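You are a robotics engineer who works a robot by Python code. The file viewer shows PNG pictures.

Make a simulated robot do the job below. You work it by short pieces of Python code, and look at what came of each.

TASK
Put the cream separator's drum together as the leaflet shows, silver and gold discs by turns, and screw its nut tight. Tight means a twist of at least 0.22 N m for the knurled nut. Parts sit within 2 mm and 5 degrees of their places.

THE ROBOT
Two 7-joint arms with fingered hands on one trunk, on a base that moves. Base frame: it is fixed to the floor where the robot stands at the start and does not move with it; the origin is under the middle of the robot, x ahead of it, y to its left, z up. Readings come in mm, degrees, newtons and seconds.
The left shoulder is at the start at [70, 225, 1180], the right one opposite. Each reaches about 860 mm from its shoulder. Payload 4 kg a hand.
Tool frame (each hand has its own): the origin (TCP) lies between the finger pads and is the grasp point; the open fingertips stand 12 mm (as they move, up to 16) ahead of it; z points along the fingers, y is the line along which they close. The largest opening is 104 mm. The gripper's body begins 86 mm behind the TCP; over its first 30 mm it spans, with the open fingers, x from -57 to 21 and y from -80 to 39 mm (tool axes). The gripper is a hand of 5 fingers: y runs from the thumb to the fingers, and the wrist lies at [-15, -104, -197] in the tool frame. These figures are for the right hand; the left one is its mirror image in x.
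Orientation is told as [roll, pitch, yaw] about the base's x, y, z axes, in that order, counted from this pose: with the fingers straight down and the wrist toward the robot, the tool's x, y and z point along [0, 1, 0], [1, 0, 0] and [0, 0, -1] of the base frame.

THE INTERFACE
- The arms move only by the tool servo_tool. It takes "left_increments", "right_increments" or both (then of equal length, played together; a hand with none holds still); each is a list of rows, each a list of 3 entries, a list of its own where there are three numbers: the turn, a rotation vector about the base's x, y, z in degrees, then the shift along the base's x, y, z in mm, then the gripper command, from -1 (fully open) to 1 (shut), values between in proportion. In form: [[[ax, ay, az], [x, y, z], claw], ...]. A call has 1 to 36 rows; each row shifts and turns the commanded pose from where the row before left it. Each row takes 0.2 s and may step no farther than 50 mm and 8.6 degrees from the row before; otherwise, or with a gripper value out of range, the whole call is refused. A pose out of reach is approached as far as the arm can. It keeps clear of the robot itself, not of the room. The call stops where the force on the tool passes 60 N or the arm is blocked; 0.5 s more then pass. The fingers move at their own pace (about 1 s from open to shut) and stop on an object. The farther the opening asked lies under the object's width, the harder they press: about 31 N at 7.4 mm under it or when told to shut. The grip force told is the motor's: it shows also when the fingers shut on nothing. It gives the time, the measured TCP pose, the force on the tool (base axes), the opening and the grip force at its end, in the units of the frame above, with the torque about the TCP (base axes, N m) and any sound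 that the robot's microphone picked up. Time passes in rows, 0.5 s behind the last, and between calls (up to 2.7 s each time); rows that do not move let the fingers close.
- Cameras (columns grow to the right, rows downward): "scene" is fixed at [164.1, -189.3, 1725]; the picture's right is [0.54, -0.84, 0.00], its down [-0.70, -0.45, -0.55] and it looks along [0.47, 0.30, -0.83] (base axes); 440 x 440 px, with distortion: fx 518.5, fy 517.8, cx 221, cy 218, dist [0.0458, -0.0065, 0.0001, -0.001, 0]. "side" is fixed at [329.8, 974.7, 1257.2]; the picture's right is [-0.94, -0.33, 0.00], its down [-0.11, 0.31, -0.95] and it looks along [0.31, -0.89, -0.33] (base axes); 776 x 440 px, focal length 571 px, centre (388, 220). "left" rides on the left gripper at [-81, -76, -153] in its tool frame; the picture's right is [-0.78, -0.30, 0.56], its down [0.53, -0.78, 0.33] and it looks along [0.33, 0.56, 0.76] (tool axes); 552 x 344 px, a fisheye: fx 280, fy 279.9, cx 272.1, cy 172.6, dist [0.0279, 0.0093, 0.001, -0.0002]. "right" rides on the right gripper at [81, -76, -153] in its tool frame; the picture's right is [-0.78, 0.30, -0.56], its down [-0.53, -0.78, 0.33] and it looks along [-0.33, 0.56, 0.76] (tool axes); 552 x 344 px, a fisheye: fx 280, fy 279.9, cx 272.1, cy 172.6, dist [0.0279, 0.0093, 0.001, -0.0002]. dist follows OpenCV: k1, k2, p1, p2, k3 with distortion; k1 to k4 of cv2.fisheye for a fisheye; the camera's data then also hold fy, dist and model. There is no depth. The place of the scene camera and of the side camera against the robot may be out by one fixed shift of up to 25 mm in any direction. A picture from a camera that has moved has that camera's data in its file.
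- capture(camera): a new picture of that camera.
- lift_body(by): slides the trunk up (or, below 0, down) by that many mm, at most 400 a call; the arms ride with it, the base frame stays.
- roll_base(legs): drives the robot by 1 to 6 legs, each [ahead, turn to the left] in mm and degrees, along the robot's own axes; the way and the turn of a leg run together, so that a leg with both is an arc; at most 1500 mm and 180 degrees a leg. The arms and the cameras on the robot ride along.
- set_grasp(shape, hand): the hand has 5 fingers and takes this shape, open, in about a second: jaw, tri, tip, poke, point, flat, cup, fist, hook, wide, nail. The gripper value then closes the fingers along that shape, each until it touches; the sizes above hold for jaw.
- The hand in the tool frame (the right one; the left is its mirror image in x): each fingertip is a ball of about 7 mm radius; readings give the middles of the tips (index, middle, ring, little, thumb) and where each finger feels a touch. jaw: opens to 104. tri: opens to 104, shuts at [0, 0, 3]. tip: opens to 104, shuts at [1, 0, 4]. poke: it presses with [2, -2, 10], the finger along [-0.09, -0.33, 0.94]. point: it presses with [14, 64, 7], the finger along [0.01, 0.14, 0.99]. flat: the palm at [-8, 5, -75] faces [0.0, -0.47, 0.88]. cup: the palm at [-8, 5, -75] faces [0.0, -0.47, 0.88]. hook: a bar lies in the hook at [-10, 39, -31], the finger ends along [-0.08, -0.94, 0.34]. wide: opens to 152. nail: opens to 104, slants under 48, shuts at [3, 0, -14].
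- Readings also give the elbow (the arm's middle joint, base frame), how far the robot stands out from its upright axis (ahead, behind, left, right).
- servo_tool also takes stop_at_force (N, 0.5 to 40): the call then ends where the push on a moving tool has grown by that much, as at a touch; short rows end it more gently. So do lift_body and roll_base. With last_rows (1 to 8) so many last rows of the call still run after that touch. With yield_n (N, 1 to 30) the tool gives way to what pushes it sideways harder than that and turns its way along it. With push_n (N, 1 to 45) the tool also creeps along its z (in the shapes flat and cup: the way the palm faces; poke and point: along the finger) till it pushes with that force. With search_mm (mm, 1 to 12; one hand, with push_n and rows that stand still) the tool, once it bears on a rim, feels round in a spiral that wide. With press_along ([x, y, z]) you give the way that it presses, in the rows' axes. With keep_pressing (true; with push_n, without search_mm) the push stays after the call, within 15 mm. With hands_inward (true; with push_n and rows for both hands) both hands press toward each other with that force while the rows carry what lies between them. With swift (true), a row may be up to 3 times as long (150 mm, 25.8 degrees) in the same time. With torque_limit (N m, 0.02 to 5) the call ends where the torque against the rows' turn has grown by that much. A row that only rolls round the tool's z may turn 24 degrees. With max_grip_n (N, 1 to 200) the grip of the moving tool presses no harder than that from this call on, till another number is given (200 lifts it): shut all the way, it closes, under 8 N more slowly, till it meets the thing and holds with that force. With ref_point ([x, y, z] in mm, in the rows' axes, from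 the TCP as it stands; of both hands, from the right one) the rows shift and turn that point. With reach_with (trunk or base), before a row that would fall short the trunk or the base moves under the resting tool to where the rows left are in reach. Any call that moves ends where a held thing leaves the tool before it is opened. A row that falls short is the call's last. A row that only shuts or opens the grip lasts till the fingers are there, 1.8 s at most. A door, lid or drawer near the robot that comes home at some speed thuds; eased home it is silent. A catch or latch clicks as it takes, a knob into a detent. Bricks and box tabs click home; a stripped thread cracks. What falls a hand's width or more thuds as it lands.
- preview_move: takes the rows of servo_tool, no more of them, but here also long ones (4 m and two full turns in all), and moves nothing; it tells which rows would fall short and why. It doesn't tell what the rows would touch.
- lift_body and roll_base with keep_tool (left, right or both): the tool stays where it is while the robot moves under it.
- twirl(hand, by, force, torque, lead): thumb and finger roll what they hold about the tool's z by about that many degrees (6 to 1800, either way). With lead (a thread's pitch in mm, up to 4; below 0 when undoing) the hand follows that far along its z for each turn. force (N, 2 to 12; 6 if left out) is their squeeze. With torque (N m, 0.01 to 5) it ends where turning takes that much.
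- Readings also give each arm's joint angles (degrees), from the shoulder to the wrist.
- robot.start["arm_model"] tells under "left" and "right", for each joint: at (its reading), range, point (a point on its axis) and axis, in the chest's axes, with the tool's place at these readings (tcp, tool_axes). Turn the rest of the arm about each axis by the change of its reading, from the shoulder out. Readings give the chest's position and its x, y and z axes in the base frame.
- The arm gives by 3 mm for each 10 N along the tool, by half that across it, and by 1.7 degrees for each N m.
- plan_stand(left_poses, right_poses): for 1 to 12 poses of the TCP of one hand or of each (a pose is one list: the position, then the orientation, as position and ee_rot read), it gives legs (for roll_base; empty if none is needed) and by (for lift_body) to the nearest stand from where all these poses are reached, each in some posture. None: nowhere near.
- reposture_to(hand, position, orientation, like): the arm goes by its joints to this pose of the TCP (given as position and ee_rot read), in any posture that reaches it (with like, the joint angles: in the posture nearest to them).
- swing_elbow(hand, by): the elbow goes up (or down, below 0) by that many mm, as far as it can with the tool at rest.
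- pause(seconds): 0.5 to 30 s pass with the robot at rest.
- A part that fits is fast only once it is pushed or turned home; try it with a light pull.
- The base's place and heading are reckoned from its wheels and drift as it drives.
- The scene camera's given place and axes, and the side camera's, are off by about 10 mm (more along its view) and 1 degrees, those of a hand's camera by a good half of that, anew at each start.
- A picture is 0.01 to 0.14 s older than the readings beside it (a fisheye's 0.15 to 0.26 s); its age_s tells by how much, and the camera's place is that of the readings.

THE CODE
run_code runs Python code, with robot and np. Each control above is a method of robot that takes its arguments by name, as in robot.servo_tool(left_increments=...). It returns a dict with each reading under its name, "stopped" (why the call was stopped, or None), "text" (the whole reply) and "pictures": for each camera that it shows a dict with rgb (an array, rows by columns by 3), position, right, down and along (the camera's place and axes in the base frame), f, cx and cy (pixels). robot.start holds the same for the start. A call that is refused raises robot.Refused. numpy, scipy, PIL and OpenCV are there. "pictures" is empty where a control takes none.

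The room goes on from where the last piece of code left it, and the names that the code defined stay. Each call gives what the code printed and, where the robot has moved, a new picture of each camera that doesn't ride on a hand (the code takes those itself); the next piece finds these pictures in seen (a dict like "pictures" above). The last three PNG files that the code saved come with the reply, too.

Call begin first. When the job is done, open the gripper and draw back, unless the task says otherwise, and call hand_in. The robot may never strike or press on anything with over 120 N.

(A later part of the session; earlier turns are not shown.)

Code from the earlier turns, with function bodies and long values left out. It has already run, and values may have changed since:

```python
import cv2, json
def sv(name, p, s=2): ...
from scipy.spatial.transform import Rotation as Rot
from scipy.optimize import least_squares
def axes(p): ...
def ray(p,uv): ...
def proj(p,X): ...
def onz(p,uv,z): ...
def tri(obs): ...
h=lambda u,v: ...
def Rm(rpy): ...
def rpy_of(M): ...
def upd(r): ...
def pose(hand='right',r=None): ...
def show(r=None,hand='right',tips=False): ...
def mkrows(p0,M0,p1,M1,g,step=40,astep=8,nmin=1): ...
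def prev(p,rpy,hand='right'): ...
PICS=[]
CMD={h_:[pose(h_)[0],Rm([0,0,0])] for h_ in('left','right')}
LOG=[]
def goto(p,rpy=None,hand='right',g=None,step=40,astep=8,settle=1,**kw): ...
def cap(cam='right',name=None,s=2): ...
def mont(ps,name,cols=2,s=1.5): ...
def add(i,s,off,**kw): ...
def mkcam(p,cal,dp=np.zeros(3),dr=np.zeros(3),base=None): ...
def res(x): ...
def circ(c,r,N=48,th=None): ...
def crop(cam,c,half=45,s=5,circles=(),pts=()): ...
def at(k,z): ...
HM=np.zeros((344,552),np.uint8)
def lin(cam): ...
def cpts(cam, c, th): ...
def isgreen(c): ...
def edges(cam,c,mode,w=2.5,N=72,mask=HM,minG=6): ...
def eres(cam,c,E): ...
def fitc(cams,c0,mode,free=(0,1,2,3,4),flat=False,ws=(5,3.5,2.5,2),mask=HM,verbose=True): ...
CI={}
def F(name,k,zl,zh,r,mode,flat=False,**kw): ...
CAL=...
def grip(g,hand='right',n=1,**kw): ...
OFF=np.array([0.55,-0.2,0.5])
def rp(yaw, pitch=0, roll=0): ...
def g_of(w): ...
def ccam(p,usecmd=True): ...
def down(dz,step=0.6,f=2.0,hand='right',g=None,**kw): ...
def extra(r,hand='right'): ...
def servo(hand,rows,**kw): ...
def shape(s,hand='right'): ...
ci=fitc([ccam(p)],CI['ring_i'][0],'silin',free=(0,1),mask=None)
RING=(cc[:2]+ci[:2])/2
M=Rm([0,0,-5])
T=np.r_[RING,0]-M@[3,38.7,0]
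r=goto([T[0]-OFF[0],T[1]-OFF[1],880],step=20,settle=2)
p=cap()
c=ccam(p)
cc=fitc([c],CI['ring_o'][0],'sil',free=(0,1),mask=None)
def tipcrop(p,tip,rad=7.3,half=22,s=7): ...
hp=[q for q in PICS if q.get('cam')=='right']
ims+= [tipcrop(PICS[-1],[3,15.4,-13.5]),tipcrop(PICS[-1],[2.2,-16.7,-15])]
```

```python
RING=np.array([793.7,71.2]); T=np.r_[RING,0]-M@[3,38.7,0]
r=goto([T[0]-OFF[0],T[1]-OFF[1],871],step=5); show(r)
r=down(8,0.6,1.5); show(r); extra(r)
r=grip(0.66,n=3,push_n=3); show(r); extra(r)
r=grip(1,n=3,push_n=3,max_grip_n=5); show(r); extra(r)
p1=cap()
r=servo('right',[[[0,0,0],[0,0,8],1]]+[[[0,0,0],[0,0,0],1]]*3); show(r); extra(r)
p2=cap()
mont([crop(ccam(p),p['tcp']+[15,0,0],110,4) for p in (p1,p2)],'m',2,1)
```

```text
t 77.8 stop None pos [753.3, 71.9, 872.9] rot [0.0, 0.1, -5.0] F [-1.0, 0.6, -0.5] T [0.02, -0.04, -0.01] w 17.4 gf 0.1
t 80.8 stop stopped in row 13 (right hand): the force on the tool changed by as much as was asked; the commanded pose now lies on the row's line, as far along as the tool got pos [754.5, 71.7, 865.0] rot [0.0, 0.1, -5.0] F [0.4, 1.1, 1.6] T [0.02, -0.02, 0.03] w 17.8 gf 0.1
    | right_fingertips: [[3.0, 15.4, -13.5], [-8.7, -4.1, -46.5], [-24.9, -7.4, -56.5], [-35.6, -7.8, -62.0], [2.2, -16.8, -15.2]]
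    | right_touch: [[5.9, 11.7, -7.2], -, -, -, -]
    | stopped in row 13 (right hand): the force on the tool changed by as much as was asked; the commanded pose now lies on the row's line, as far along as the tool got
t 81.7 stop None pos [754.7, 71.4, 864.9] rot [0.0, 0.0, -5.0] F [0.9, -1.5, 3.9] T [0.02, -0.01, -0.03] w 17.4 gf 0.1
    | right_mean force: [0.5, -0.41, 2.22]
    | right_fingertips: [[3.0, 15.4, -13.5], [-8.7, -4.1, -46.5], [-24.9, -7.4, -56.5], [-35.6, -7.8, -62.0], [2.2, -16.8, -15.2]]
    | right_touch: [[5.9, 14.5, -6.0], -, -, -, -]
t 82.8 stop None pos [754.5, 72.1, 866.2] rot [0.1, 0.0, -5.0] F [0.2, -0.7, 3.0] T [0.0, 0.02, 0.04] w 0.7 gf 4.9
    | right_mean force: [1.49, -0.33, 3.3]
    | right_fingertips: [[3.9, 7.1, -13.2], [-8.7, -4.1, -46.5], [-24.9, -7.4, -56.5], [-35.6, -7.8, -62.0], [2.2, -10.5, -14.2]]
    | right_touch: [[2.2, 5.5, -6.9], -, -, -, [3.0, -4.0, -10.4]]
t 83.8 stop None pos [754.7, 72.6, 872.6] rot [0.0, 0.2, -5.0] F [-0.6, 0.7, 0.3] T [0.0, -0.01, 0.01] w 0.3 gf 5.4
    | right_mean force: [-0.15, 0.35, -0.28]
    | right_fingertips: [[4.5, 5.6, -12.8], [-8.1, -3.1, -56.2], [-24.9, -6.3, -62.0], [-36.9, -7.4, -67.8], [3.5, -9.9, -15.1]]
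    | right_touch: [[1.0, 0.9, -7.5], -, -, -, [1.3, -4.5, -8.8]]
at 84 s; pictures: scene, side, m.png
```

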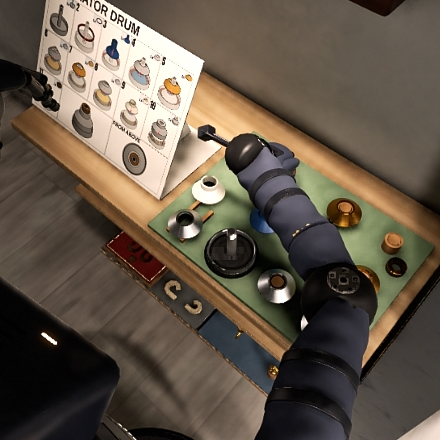

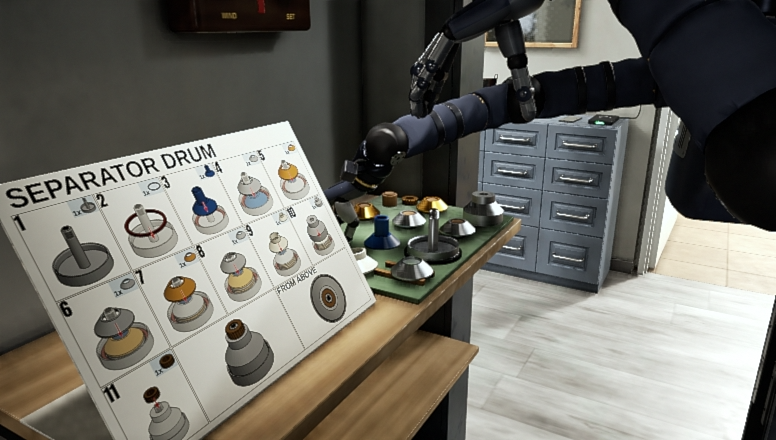

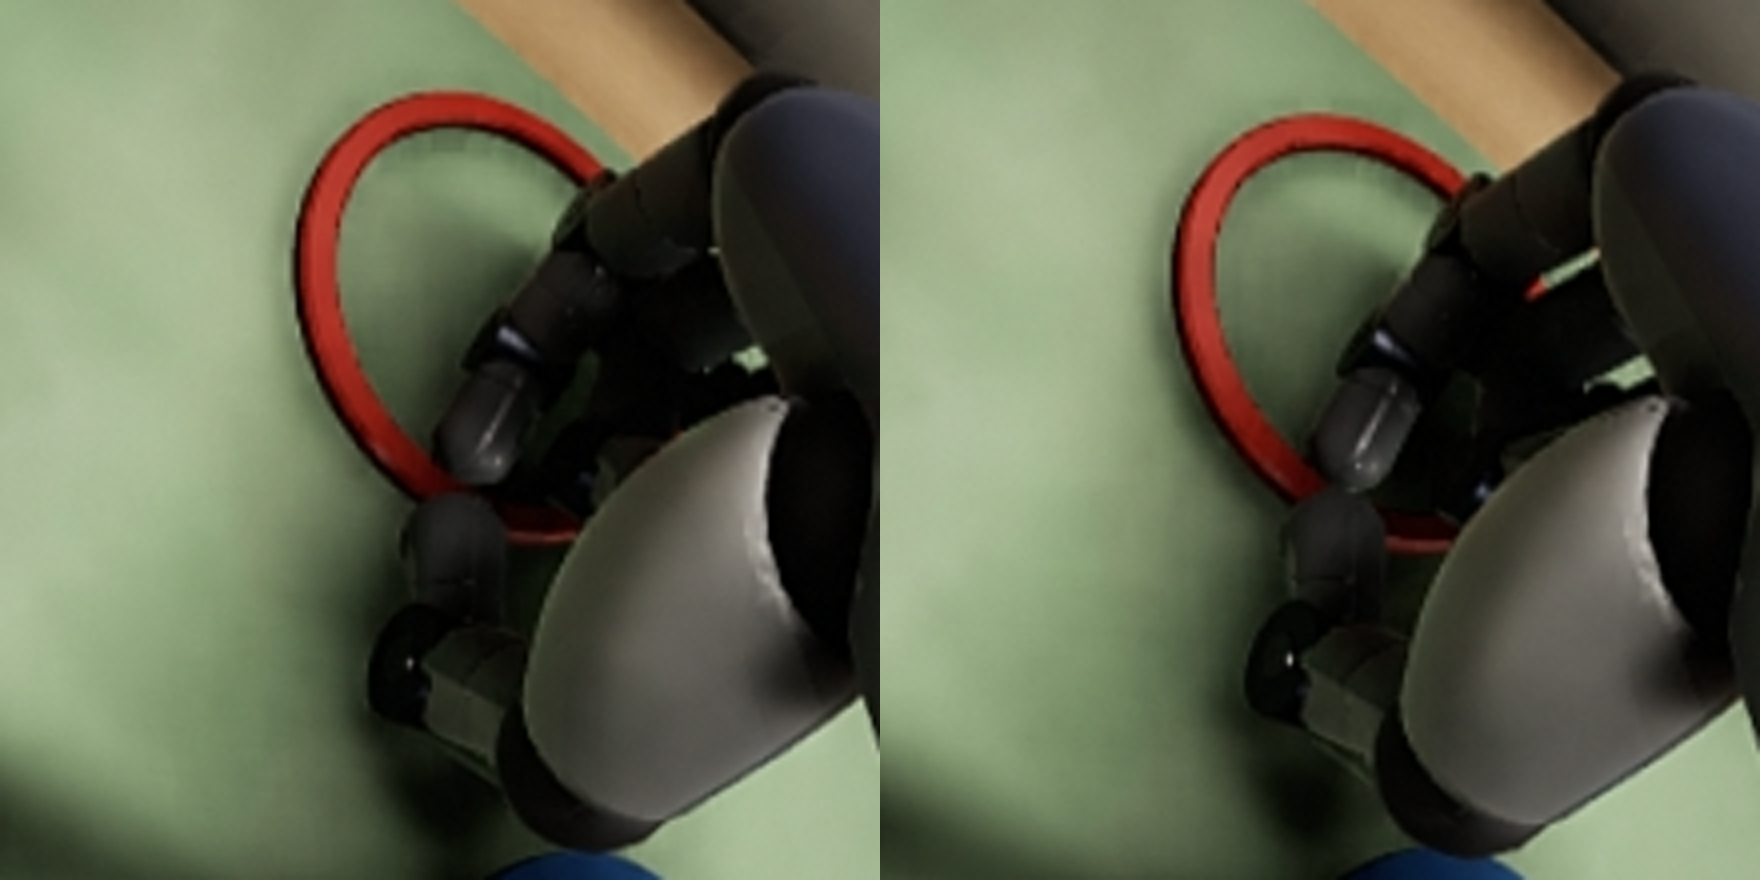

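```python
def tiltcam(cam,cen,tilt):
    # camera as seen from a frame tilted by 'tilt' (rotvec deg, x,y) about cen
    Q=Rot.from_rotvec([tilt[0],tilt[1],0],degrees=True).as_matrix(); lin(cam); q=dict(cam)
    q['position']=Q.T@(cam['position']-cen); q['right'],q['down'],q['along']=axes(cam)@Q; return q
def fitobj(cams,cen,circs,tilt=(0,0),free=(0,1,2,3,4),ws=(6,4,3,2,2),mask=None,prior=(0.02,0.02,0.02,0.02,0.02),verbose=True):
    # circs: (zlow,zhigh,r,mode) about the object's origin
    x=np.r_[cen,tilt].astype(float); x0=x.copy(); free=list(free); pr=np.array(prior)
    def mk(v): y=x.copy(); y[free]=v; return y
    for w in ws:
        Es=[(cam,[0,0,*c[:3]],edges(tiltcam(cam,x[:3],x[3:]),[0,0,*c[:3]],c[3],w,N=120,mask=mask)) for cam in cams for c in circs]; Es=[e for e in Es if len(e[2])>4]
        if not Es: print('no edges'); return x
        def f(v):
            y=mk(v); return np.r_[np.concatenate([eres(tiltcam(cam,y[:3],y[3:]),c,E) for cam,c,E in Es]),((y-x0)*pr)[free]]
        s=least_squares(f,x[free],loss='cauchy',f_scale=0.5); x=mk(s.x)
    if verbose: print(x,'n',[len(e[2]) for e in Es],'mad',round(float(np.median(np.abs(s.fun))),2))
    return x
def ocrop(cam,x,circs,half=100,s=4):
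    tc=tiltcam(cam,x[:3],x[3:]); return crop(tc,[0,0,0],half,s,[((0,0,c[1]),c[2]) for c in circs])
RC=[(-1.4,1.4,42.1,'sil'),(1.4,-1.4,35.4,'silin')]
for p in (p1,p2):
    c=mkcam(p,CAL); x=fitobj([c],np.r_[RING,876],RC); print('tool',p['R'].T@(x[:3]-p['tcp']))
r=servo('right',[[[0,0,0],[0,0,6],1]]*2+[[[0,0,0],[0,0,0],1]]*3); show(r); extra(r)
p=cap(); c=mkcam(p,CAL); x=fitobj([c],x[:3]+[0,0,8],RC,tilt=x[3:],ws=(10,6,4,3,2)); print('tool',p['R'].T@(x[:3]-p['tcp']))
sv('a',ocrop(c,x,RC),1)
```

```text
[794.48  71.55 876.76   0.28  -0.29] n [54, 43] mad 0.1
tool [  2.96  39.87 -10.56]
[793.1   70.58 880.98  -1.85   3.87] n [45, 37] mad 0.09
tool [ 1.34 38.41 -8.51]
t 84.9 stop None pos [755.4, 73.0, 883.7] rot [0.0, 0.2, -5.0] F [0.5, -0.6, -0.1] T [0.02, -0.03, 0.03] w 0.3 gf 5.5
    | right_mean force: [-0.12, 0.17, -0.11]
    | right_fingertips: [[4.5, 5.6, -12.8], [-8.0, -3.1, -57.9], [-25.7, -4.5, -63.8], [-37.2, -6.6, -69.0], [3.5, -9.9, -15.1]]
    | right_touch: [[1.3, 0.7, -7.6], -, -, -, [1.0, -5.1, -8.7]]
[792.93  71.41 893.34  -2.63   4.45] n [22, 27] mad 0.05
tool [ 1.69 37.49 -9.77]
at 85 s; pictures: scene, side, a.png
```

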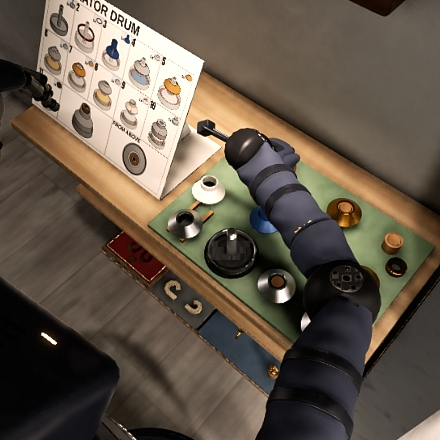

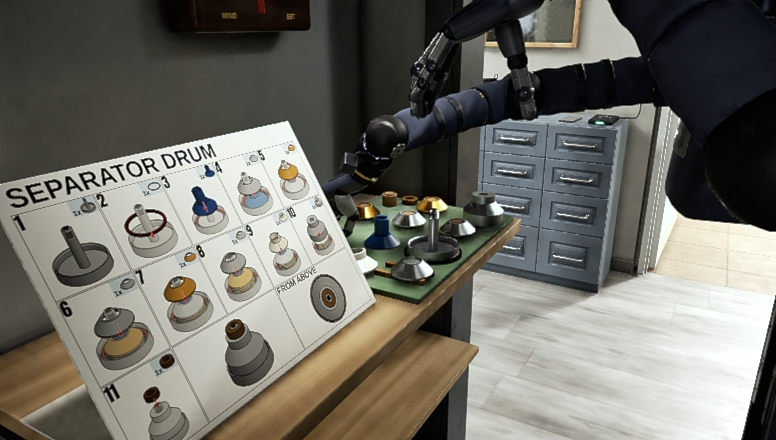

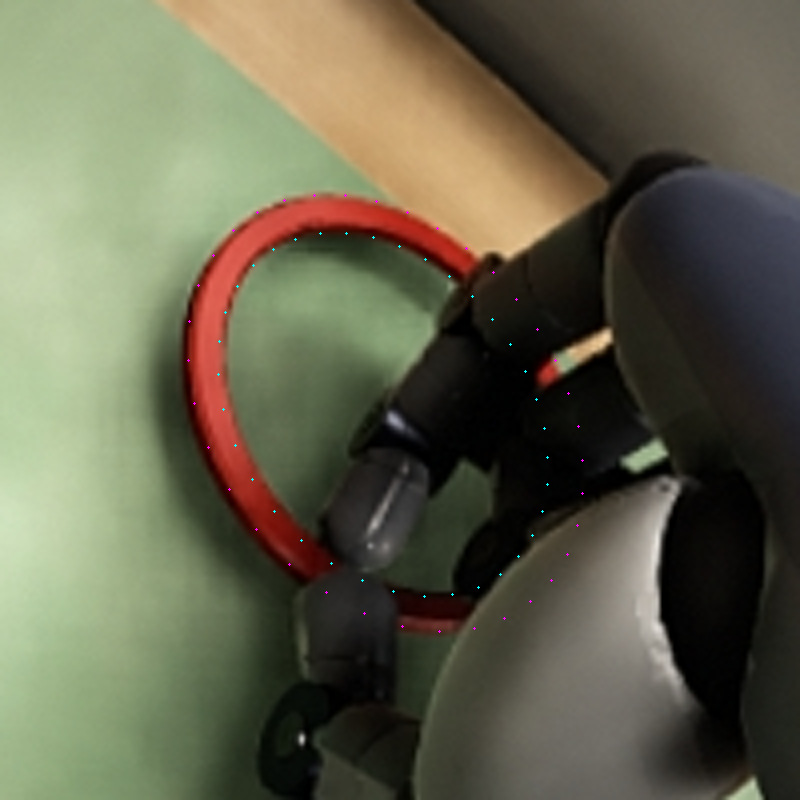

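```python
CAL_old=CAL.copy(); CAL=CAL+np.array([0,-0.5,2.4,0,0,0])
SP=np.array([570.7,47.3]); ZS=956.5; ZRIM=892.6; ZMAT=872
def hold_to(ptool,X,rpy,**kw):
    return goto(np.array(X,float)-Rm(rpy)@np.array(ptool,float)-OFF,rpy,**kw)
rt=np.array([1.7,37,-7.4])
r=goto(CMD['right'][0]+[0,0,105],step=12); show(r)
o=[10,-4.4,0]
r=hold_to(rt,[566.6,25.3,985],o,step=18,astep=3); show(r)
r=hold_to(rt,[566.6,25.3,968],o,step=8,settle=2); show(r); extra(r)
p=cap(); c=ccam(p)
RC2=[(-1.4,1.4,42.1,'red'),(1.4,-1.4,35.4,'red')]
def redcam(c):
    q=dict(c); a=c['rgb'].astype(float); v=np.clip((a[...,0]-np.maximum(a[...,1],a[...,2]))/(a[...,0]+25)*300,0,255)
    q['rgb']=np.repeat(v[...,None],3,2).astype(np.uint8); q.pop('lin',None); return q
RC2=[(-1.4,1.4,42.1,'darkout'),(1.4,-1.4,35.4,'darkin')]
x=fitobj([redcam(c)],[566.6,25.3,968],RC2,tilt=(7.5,0)); print('tool',p['R'].T@(x[:3]-p['tcp']))
sv('a',ocrop(c,x,RC),1)
sv('b',crop(c,[*SP,ZS],110,4,[((*SP,ZS),8.5),((*SP,ZRIM),46.3)]),1)
```

```text
t 87.1 stop None pos [755.3, 71.9, 988.0] rot [0.0, 0.2, -5.0] F [0.1, 0.6, -0.5] T [-0.03, 0.02, -0.02] w 0.8 gf 5.3
t 90.3 stop None pos [529.9, 24.3, 975.4] rot [9.9, -4.5, -0.1] F [0.4, -0.2, -0.7] T [-0.02, -0.02, -0.01] w 0.4 gf 5.3
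t 91.5 stop None pos [529.0, 23.8, 957.7] rot [9.9, -4.4, 0.0] F [0.5, -0.5, -0.3] T [0.0, 0.01, 0.05] w 0.4 gf 5.0
    | right_mean force: [0.0, -0.42, 0.04]
    | right_fingertips: [[4.1, 6.0, -14.5], [-8.0, -3.1, -57.9], [-25.7, -4.5, -63.8], [-37.2, -6.6, -69.0], [2.5, -10.4, -14.9]]
    | right_touch: [[-0.8, 0.0, -7.4], -, -, -, [-1.2, -4.1, -8.6]]
[566.27  23.37 969.53  -0.4   -6.69] n [73, 79] mad 0.72
tool [ 1.12 38.07 -8.87]
at 92 s; pictures: scene, side, a.png, b.png
```

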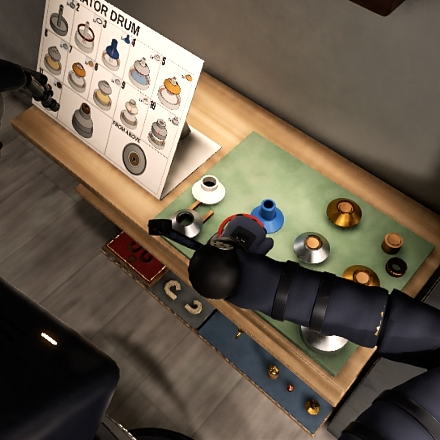

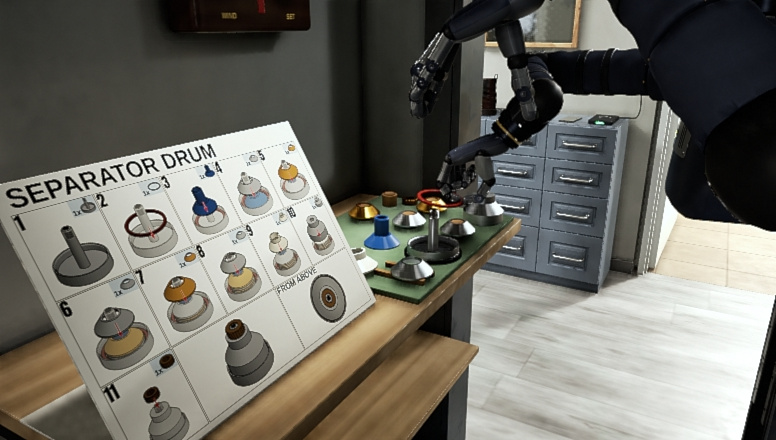

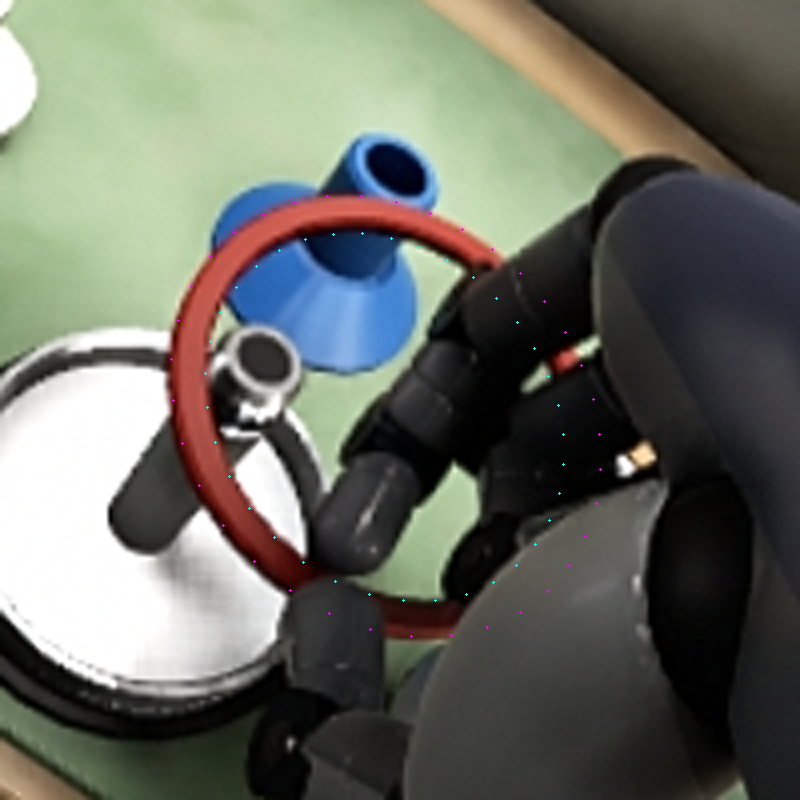

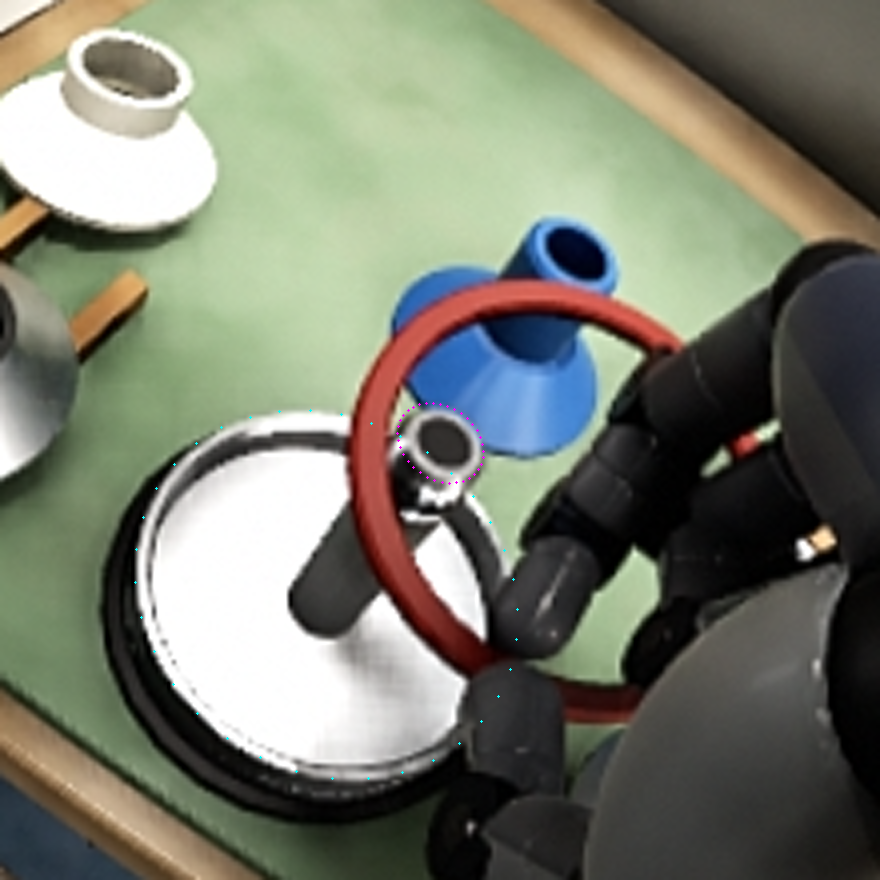

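```python
def redcam(c):
    q=dict(c); a=cv2.GaussianBlur(c['rgb'].astype(float),(0,0),0.5); v=np.clip((a[...,0]-np.maximum(a[...,1],a[...,2])-12)/(a[...,0]+25)*400,0,120)
    q['rgb']=np.repeat(v[...,None],3,2).astype(np.uint8); q.pop('lin',None); q['minG']=25; return q
_edges=edges
def edges(cam,c,mode,w=2.5,N=72,mask=HM,minG=6): return _edges(cam,c,mode,w,N,mask,cam.get('minG',minG))
x=fitobj([redcam(c)],[566.6,25.3,968],RC2,tilt=(2,0)); print('tool',p['R'].T@(x[:3]-p['tcp']))
print('spindle', fitc([c],[*SP,ZS,ZS,5.3],'darkin',free=(0,1),mask=None,ws=(3,2)))
r=down(25,1.5,2); show(r); extra(r)
p=cap(); c=ccam(p)
x=fitobj([redcam(c)],x[:3]-[0,0,25],RC2,tilt=x[3:]); print('tool',p['R'].T@(x[:3]-p['tcp']))
sv('a',ocrop(c,x,RC),1)
s_=cap('side'); sv('b',s_['rgb'][140:290,370:520],6)
```

```text
[567.74  23.47 967.41   2.07  -8.84] n [71, 64] mad 0.57
tool [ 0.83 39.37 -6.66]
[570.95  46.65 956.5  956.5    5.3 ] n 74 views 1 mad 0.09
spindle [570.95  46.65 956.5  956.5    5.3 ]
t 95.2 stop None pos [529.3, 24.1, 932.7] rot [9.9, -4.4, 0.0] F [-0.2, 0.4, 0.5] T [0.02, -0.01, 0.02] w 1.2 gf 5.2
    | right_fingertips: [[4.1, 6.0, -14.5], [-8.0, -3.1, -57.9], [-25.7, -4.5, -63.8], [-37.2, -6.6, -69.0], [3.6, -11.0, -14.2]]
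    | right_touch: [[1.1, 1.1, -7.7], -, -, -, [0.1, -4.2, -8.7]]
[567.53  25.64 939.37   1.28  -0.2 ] n [61, 65] mad 0.44
tool [ 2.16 38.63 -3.39]
at 95 s; pictures: scene, side, a.png, b.png
```

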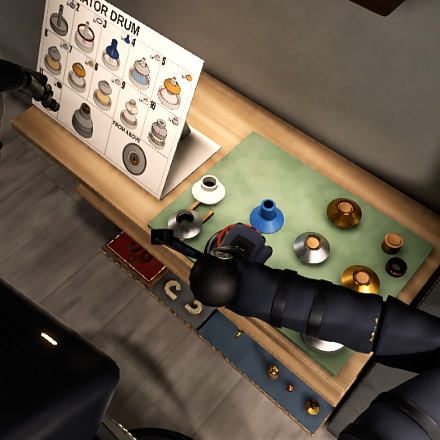

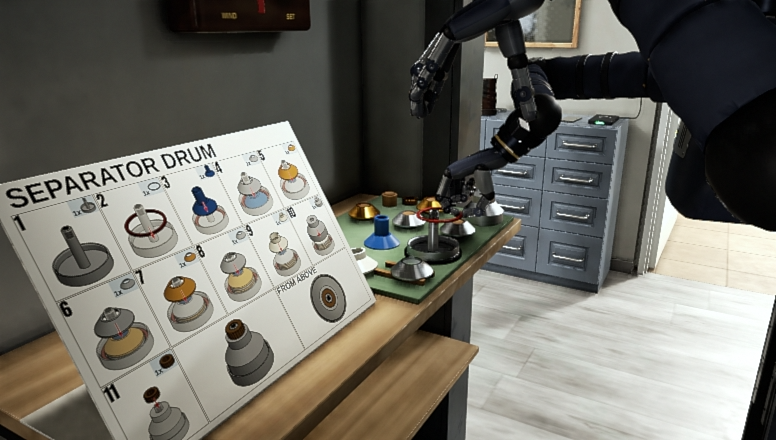

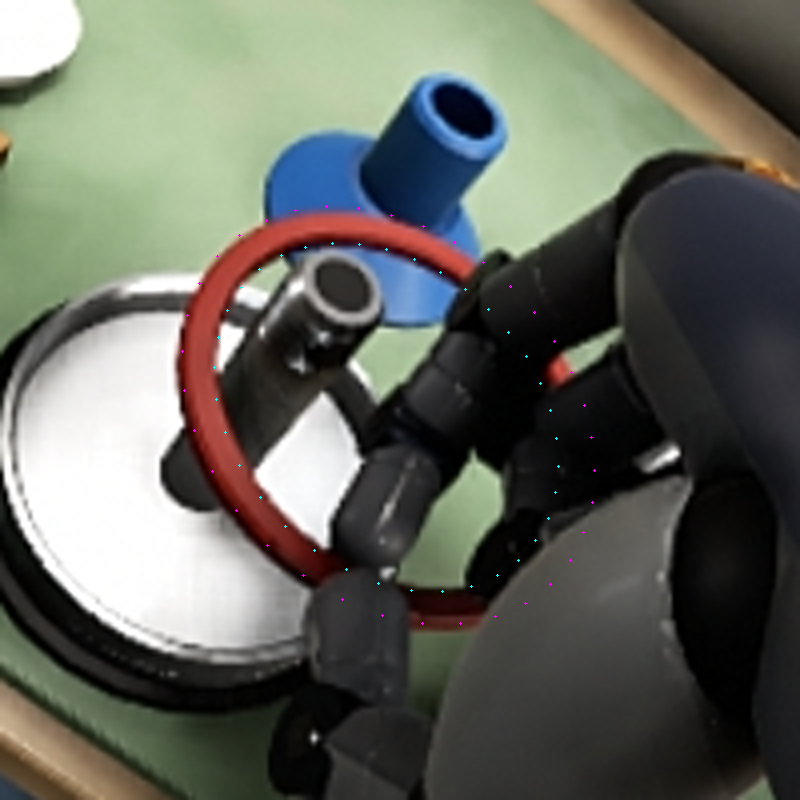

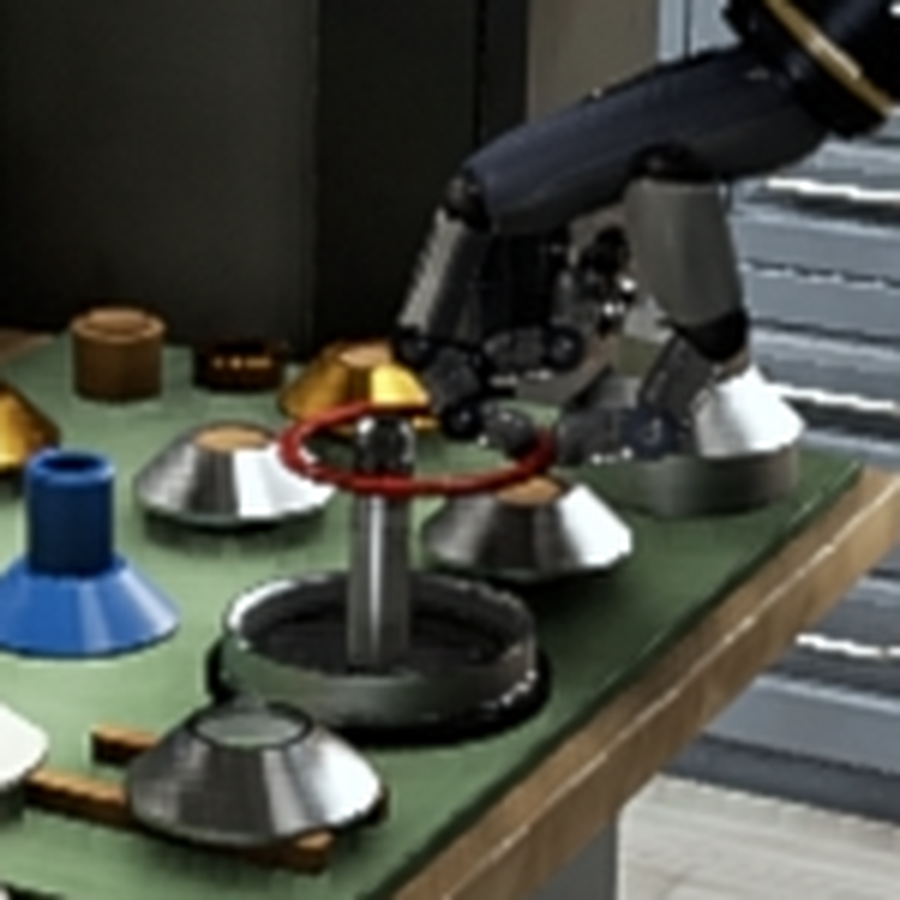

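```python
r=down(36,1.5,2); show(r); extra(r)
if not r['stopped']:
    r=down(13,0.6,1.3); show(r); extra(r)
p=cap(); c=ccam(p)
sv('a',crop(c,[*SP,900],100,4),1)
s_=cap('side'); sv('b',s_['rgb'][150:300,370:520],6)
```

```text
t 100.3 stop None pos [530.7, 24.4, 895.4] rot [9.9, -4.4, 0.0] F [-0.1, -0.6, -0.7] T [-0.04, 0.01, 0.0] w 0.5 gf 4.7
    | right_fingertips: [[3.5, 4.7, -14.5], [-8.0, -3.1, -57.9], [-25.7, -4.5, -63.8], [-37.2, -6.6, -69.0], [3.6, -11.0, -14.2]]
    | right_touch: [[0.9, -0.7, -8.3], -, -, -, [-1.1, -5.9, -8.0]]
t 104.6 stop stopped in row 19 (right hand): the force on the tool changed by as much as was asked; the commanded pose now lies on the row's line, as far along as the tool got pos [529.6, 24.2, 886.7] rot [9.9, -4.4, 0.0] F [-0.8, -0.1, 0.6] T [0.0, 0.0, -0.02] w 0.5 gf 5.0
    | right_fingertips: [[3.5, 4.7, -14.5], [-8.0, -3.1, -57.9], [-25.7, -4.5, -63.8], [-37.2, -6.6, -69.0], [3.6, -11.0, -14.2]]
    | right_touch: [[0.3, 0.1, -8.3], -, -, -, [-0.5, -5.8, -7.5]]
    | stopped in row 19 (right hand): the force on the tool changed by as much as was asked; the commanded pose now lies on the row's line, as far along as the tool got
at 105 s; pictures: scene, side, a.png, b.png
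```

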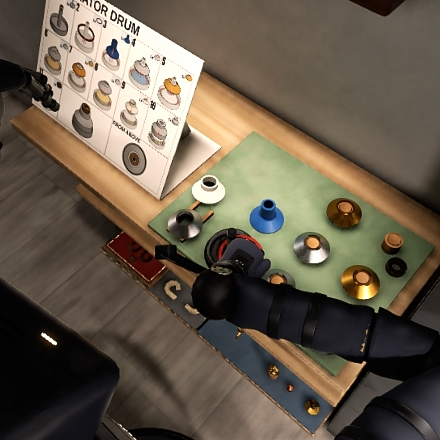

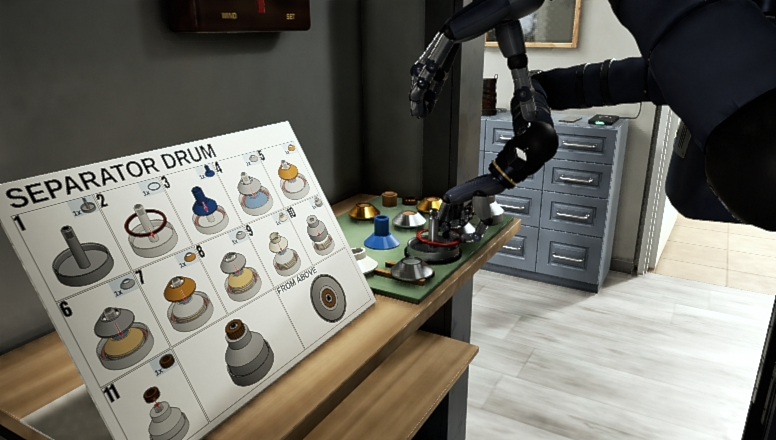

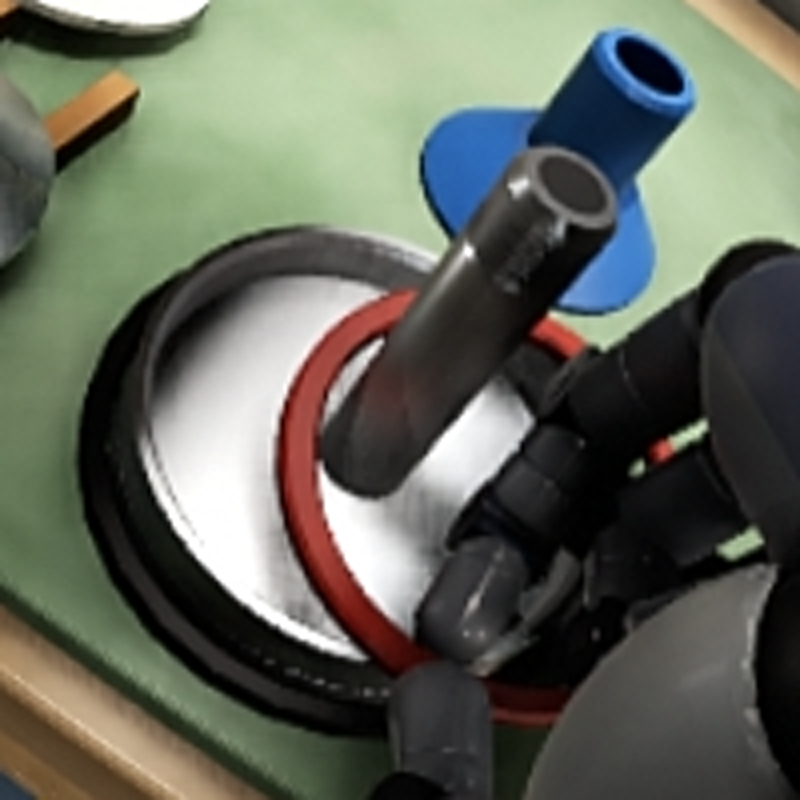

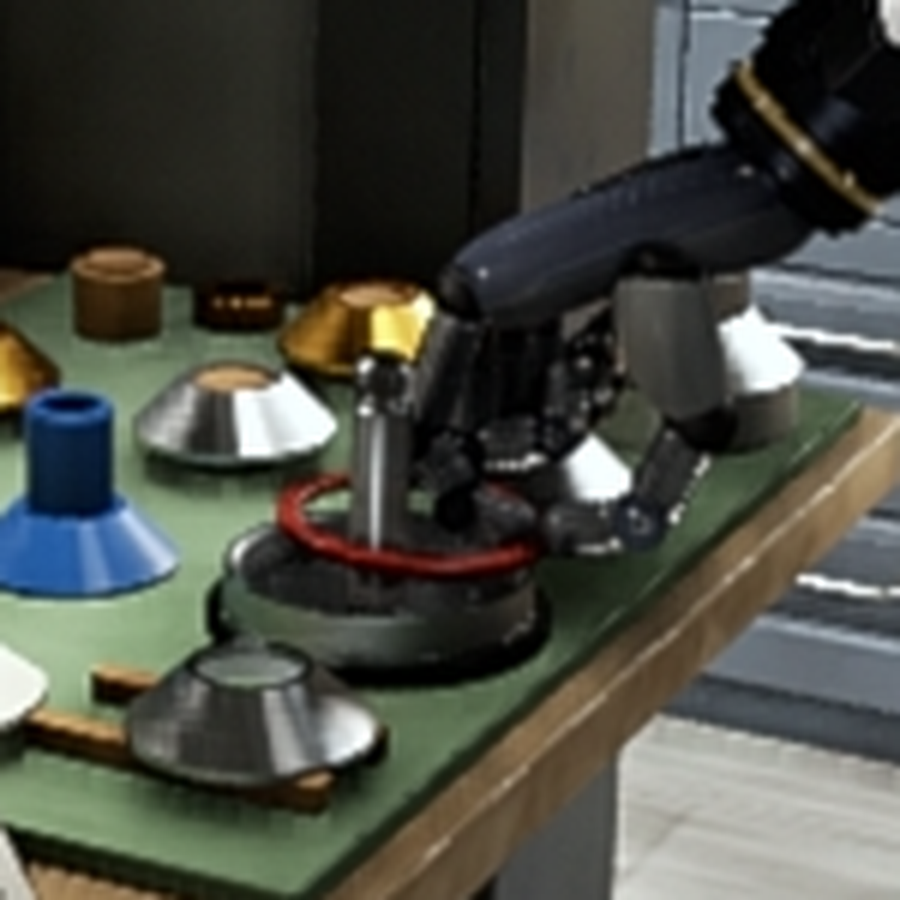

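```python
r=grip(0.76,n=3); show(r); extra(r)
r=goto(CMD['right'][0]+[0,0,12],step=2,settle=1); show(r); extra(r)
p1=cap()
r=goto(CMD['right'][0]+[0,-8,70],step=10,stop_at_force=4); show(r)
r=goto([600,-20,1000],[0,0,0],settle=2); show(r)
p=cap(); c=ccam(p)
x=fitobj([redcam(c)],[567,25,894],RC2,tilt=(0,0))
mont([crop(ccam(p1),[*SP,900],100,4),crop(c,[*SP,900],80,5)],'a',2,1)
s_=cap('side'); sv('b',s_['rgb'][180:300,370:520],6)
```

```text
t 106.1 stop None pos [529.6, 24.3, 886.5] rot [9.9, -4.4, 0.0] F [1.0, 0.7, 0.5] T [0.03, -0.02, 0.01] w 12.8 gf 0.1
    | right_mean force: [-0.24, 0.04, 0.1]
    | right_fingertips: [[3.1, 13.7, -12.6], [-8.8, -3.9, -48.0], [-25.0, -6.6, -55.7], [-35.9, -7.5, -61.6], [3.0, -14.8, -15.0]]
t 107.6 stop None pos [530.4, 23.0, 898.1] rot [9.9, -4.4, 0.0] F [-0.3, -0.3, 0.2] T [0.0, 0.01, 0.01] w 12.8 gf 0.0
    | right_fingertips: [[3.1, 13.7, -12.6], [-8.8, -3.9, -48.0], [-25.3, -7.0, -54.6], [-35.9, -7.5, -61.6], [3.0, -14.8, -15.0]]
t 111.0 stop None pos [529.9, 17.4, 969.5] rot [9.9, -4.4, 0.0] F [0.3, 0.2, -0.6] T [0.0, -0.03, -0.02] w 12.8 gf 0.0
t 112.2 stop None pos [600.6, -20.8, 1001.9] rot [0.1, 0.1, -0.1] F [-0.2, 0.0, -0.1] T [0.01, 0.03, 0.02] w 12.9 gf 0.1
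[565.7   22.54 893.56  -0.99  -2.09] n [120, 112] mad 0.24
at 112 s; pictures: scene, side, a.png, b.png
```

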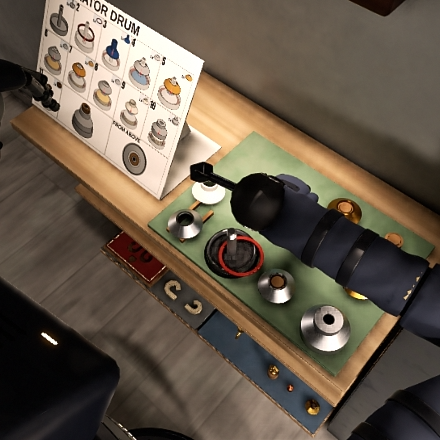

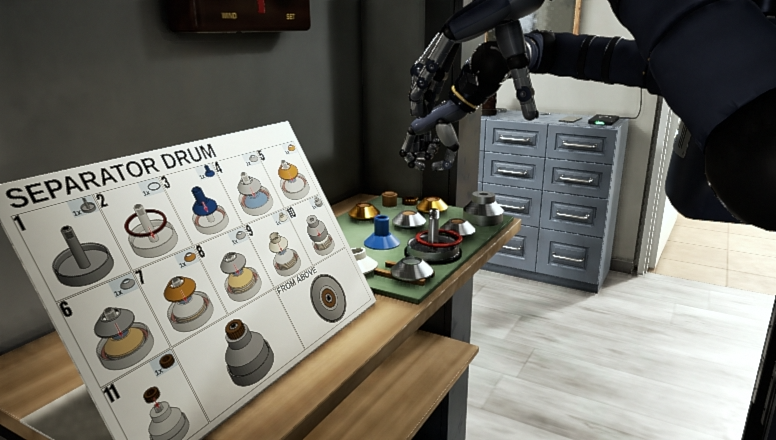

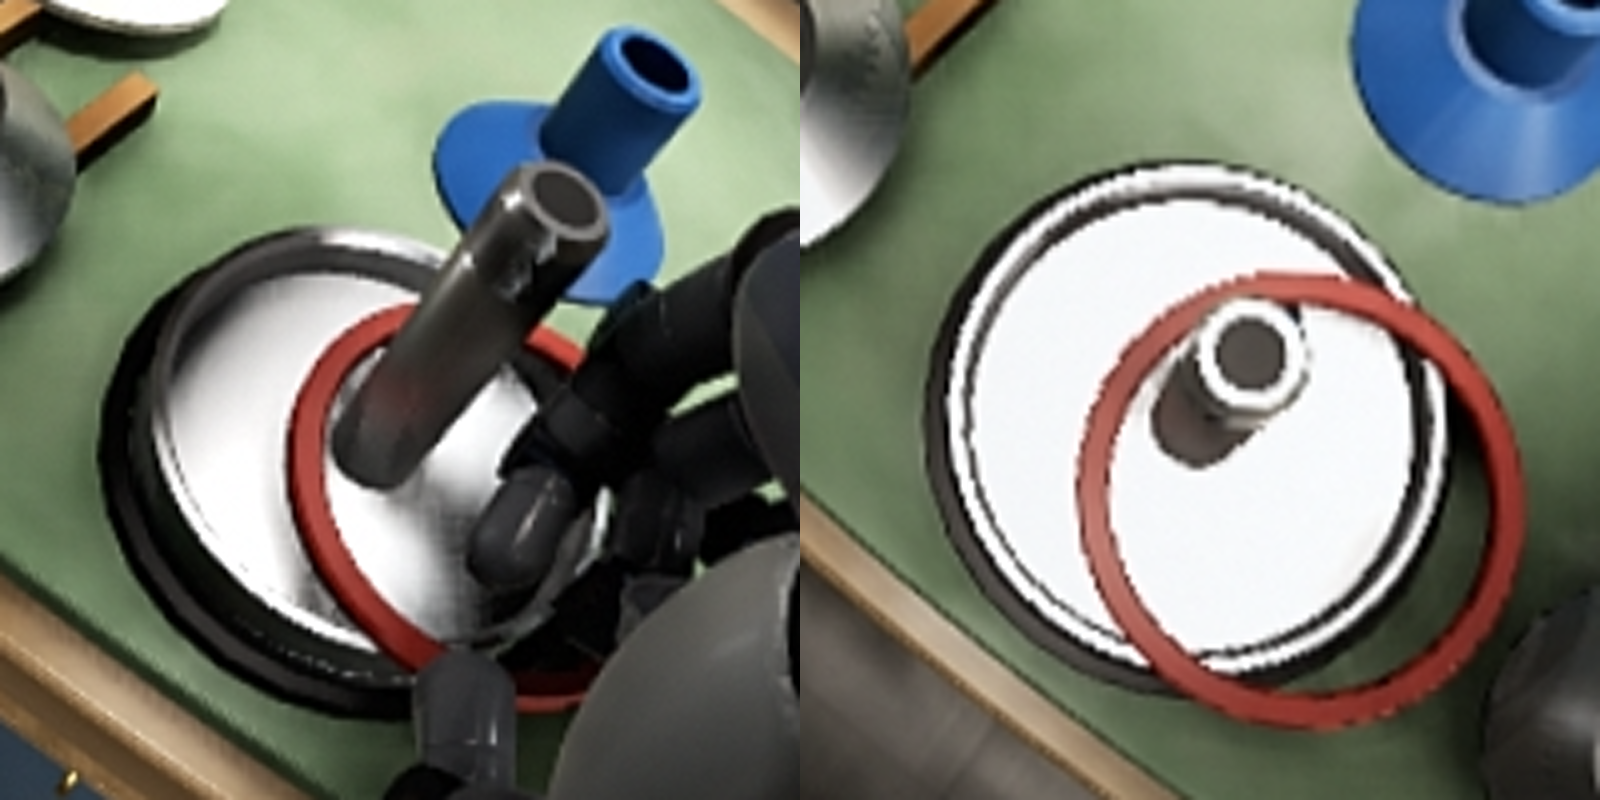

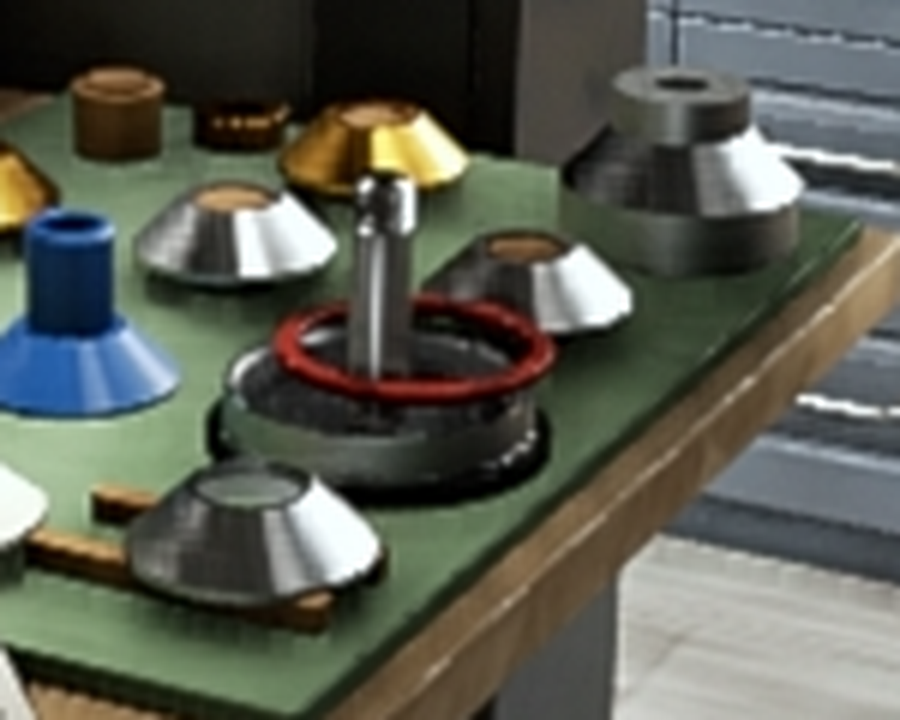

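```python
r=shape('tip'); r=grip(0.6,n=3); print(r['right_gripper_width'],r['right_fingertips'])
tp=np.array(r['right_fingertips']); mid=(tp[0]+tp[4])/2; print(mid)
u=SP-x[:2]; d0=np.linalg.norm(u); u/=d0; yaw=np.degrees(np.arctan2(u[1],u[0]))-90; o=[0,0,yaw]; print(d0,u,yaw)
mid=np.array([0.5,0,3.5])
def P_(dist,z): return np.r_[SP-u*dist,z]
r=hold_to(mid,P_(76,985),o); show(r)
r=hold_to(mid,P_(76,915),o,step=20); show(r)
r=hold_to(mid,P_(76,896.5),o,step=2,stop_at_force=2); show(r); extra(r)
p=cap(); c=ccam(p); sv('a',crop(c,[*SP-u*30,900],100,4),1)
```

```text
20.2 [[-0.5, 16.4, 4.2], [-8.0, -3.0, -47.6], [-25.3, -7.0, -54.6], [-35.9, -7.5, -61.6], [-0.3, -19.0, 3.5]]
[-0.4  -1.3   3.85]
25.25512014952406 [0.2  0.98] -11.414734480293134
t 116.3 stop None pos [554.5, -29.6, 988.4] rot [0.4, -0.1, -11.5] F [0.3, 1.8, 0.7] T [-0.02, 0.0, 0.01] w 20.2 gf 0.1
t 117.5 stop None pos [555.0, -26.8, 917.1] rot [0.2, 0.0, -11.6] F [0.0, 0.5, 0.2] T [0.02, -0.02, 0.0] w 20.2 gf 0.1
t 119.9 stop None pos [556.1, -27.2, 900.2] rot [0.2, 0.0, -11.6] F [-0.2, -0.2, 0.1] T [0.01, 0.03, 0.0] w 20.2 gf 0.0
    | right_fingertips: [[-0.5, 16.4, 4.2], [-8.0, -3.0, -47.6], [-25.3, -7.0, -54.6], [-35.9, -7.5, -61.6], [-0.3, -19.0, 3.5]]
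at 120 s; pictures: scene, side, a.png
```

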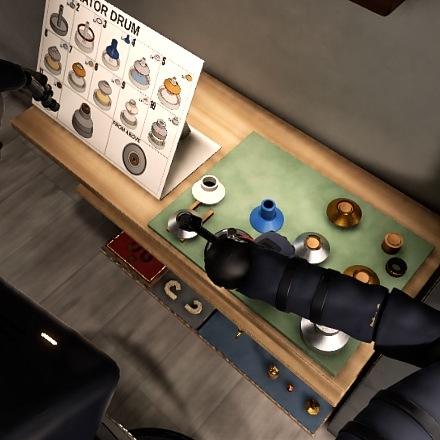

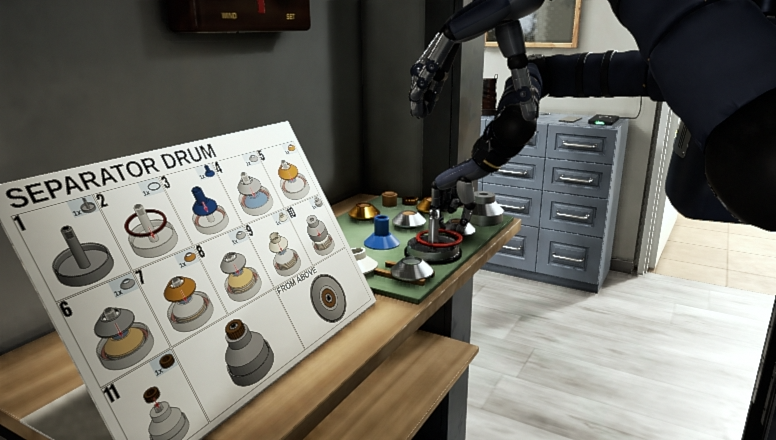

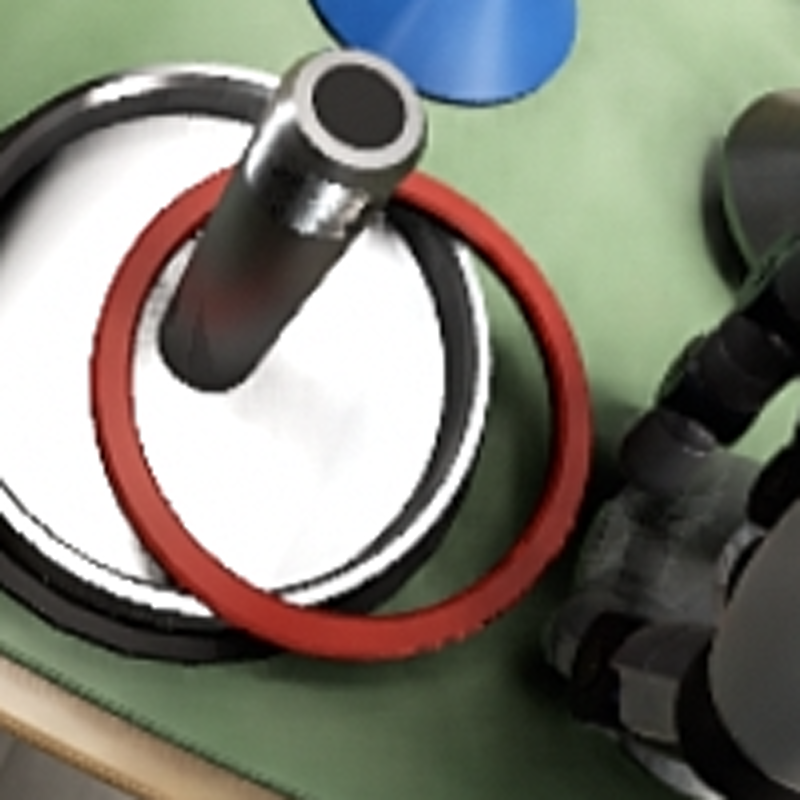

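```python
mid=np.array([0,-0.7,3.7])
ims=[]
for dist,z in [(60,896.5),(55,900.8),(50,900.8)]:
    r=hold_to(mid,P_(dist,z),o,step=1,stop_at_force=2); show(r); extra(r)
    p=cap(); c=ccam(p); ims.append(crop(c,[*SP-u*10,895],100,4))
    if r['stopped']: break
s_=cap('side'); ims.append(cv2.resize(s_['rgb'][190:290,390:490],(800,800),interpolation=cv2.INTER_CUBIC))
mont(ims,'a',2,1)
```

```text
t 123.8 stop None pos [558.9, -11.0, 901.6] rot [0.2, -0.1, -11.6] F [0.1, -0.8, -0.3] T [0.01, -0.01, 0.0] w 20.2 gf 0.0
    | right_fingertips: [[-0.5, 16.4, 4.2], [-8.0, -3.0, -47.6], [-25.3, -7.0, -54.6], [-35.9, -7.5, -61.6], [-0.3, -19.0, 3.5]]
t 125.6 stop None pos [560.9, -6.4, 904.0] rot [0.2, -0.1, -11.6] F [-0.4, 0.9, 0.1] T [-0.02, -0.01, -0.02] w 20.2 gf 0.0
    | right_fingertips: [[-0.5, 16.4, 4.2], [-8.0, -3.0, -47.6], [-25.3, -7.0, -54.6], [-35.9, -7.5, -61.6], [-0.3, -19.0, 3.5]]
t 127.0 stop None pos [560.5, -3.1, 904.4] rot [-0.1, 0.0, -11.5] F [-0.1, 0.7, -0.3] T [0.03, -0.01, 0.02] w 20.2 gf 0.1
    | right_fingertips: [[-0.5, 16.4, 4.2], [-8.0, -3.0, -47.6], [-25.3, -7.0, -54.6], [-35.9, -7.5, -61.6], [-0.3, -19.0, 3.5]]
at 127 s; pictures: scene, side, a.png
```

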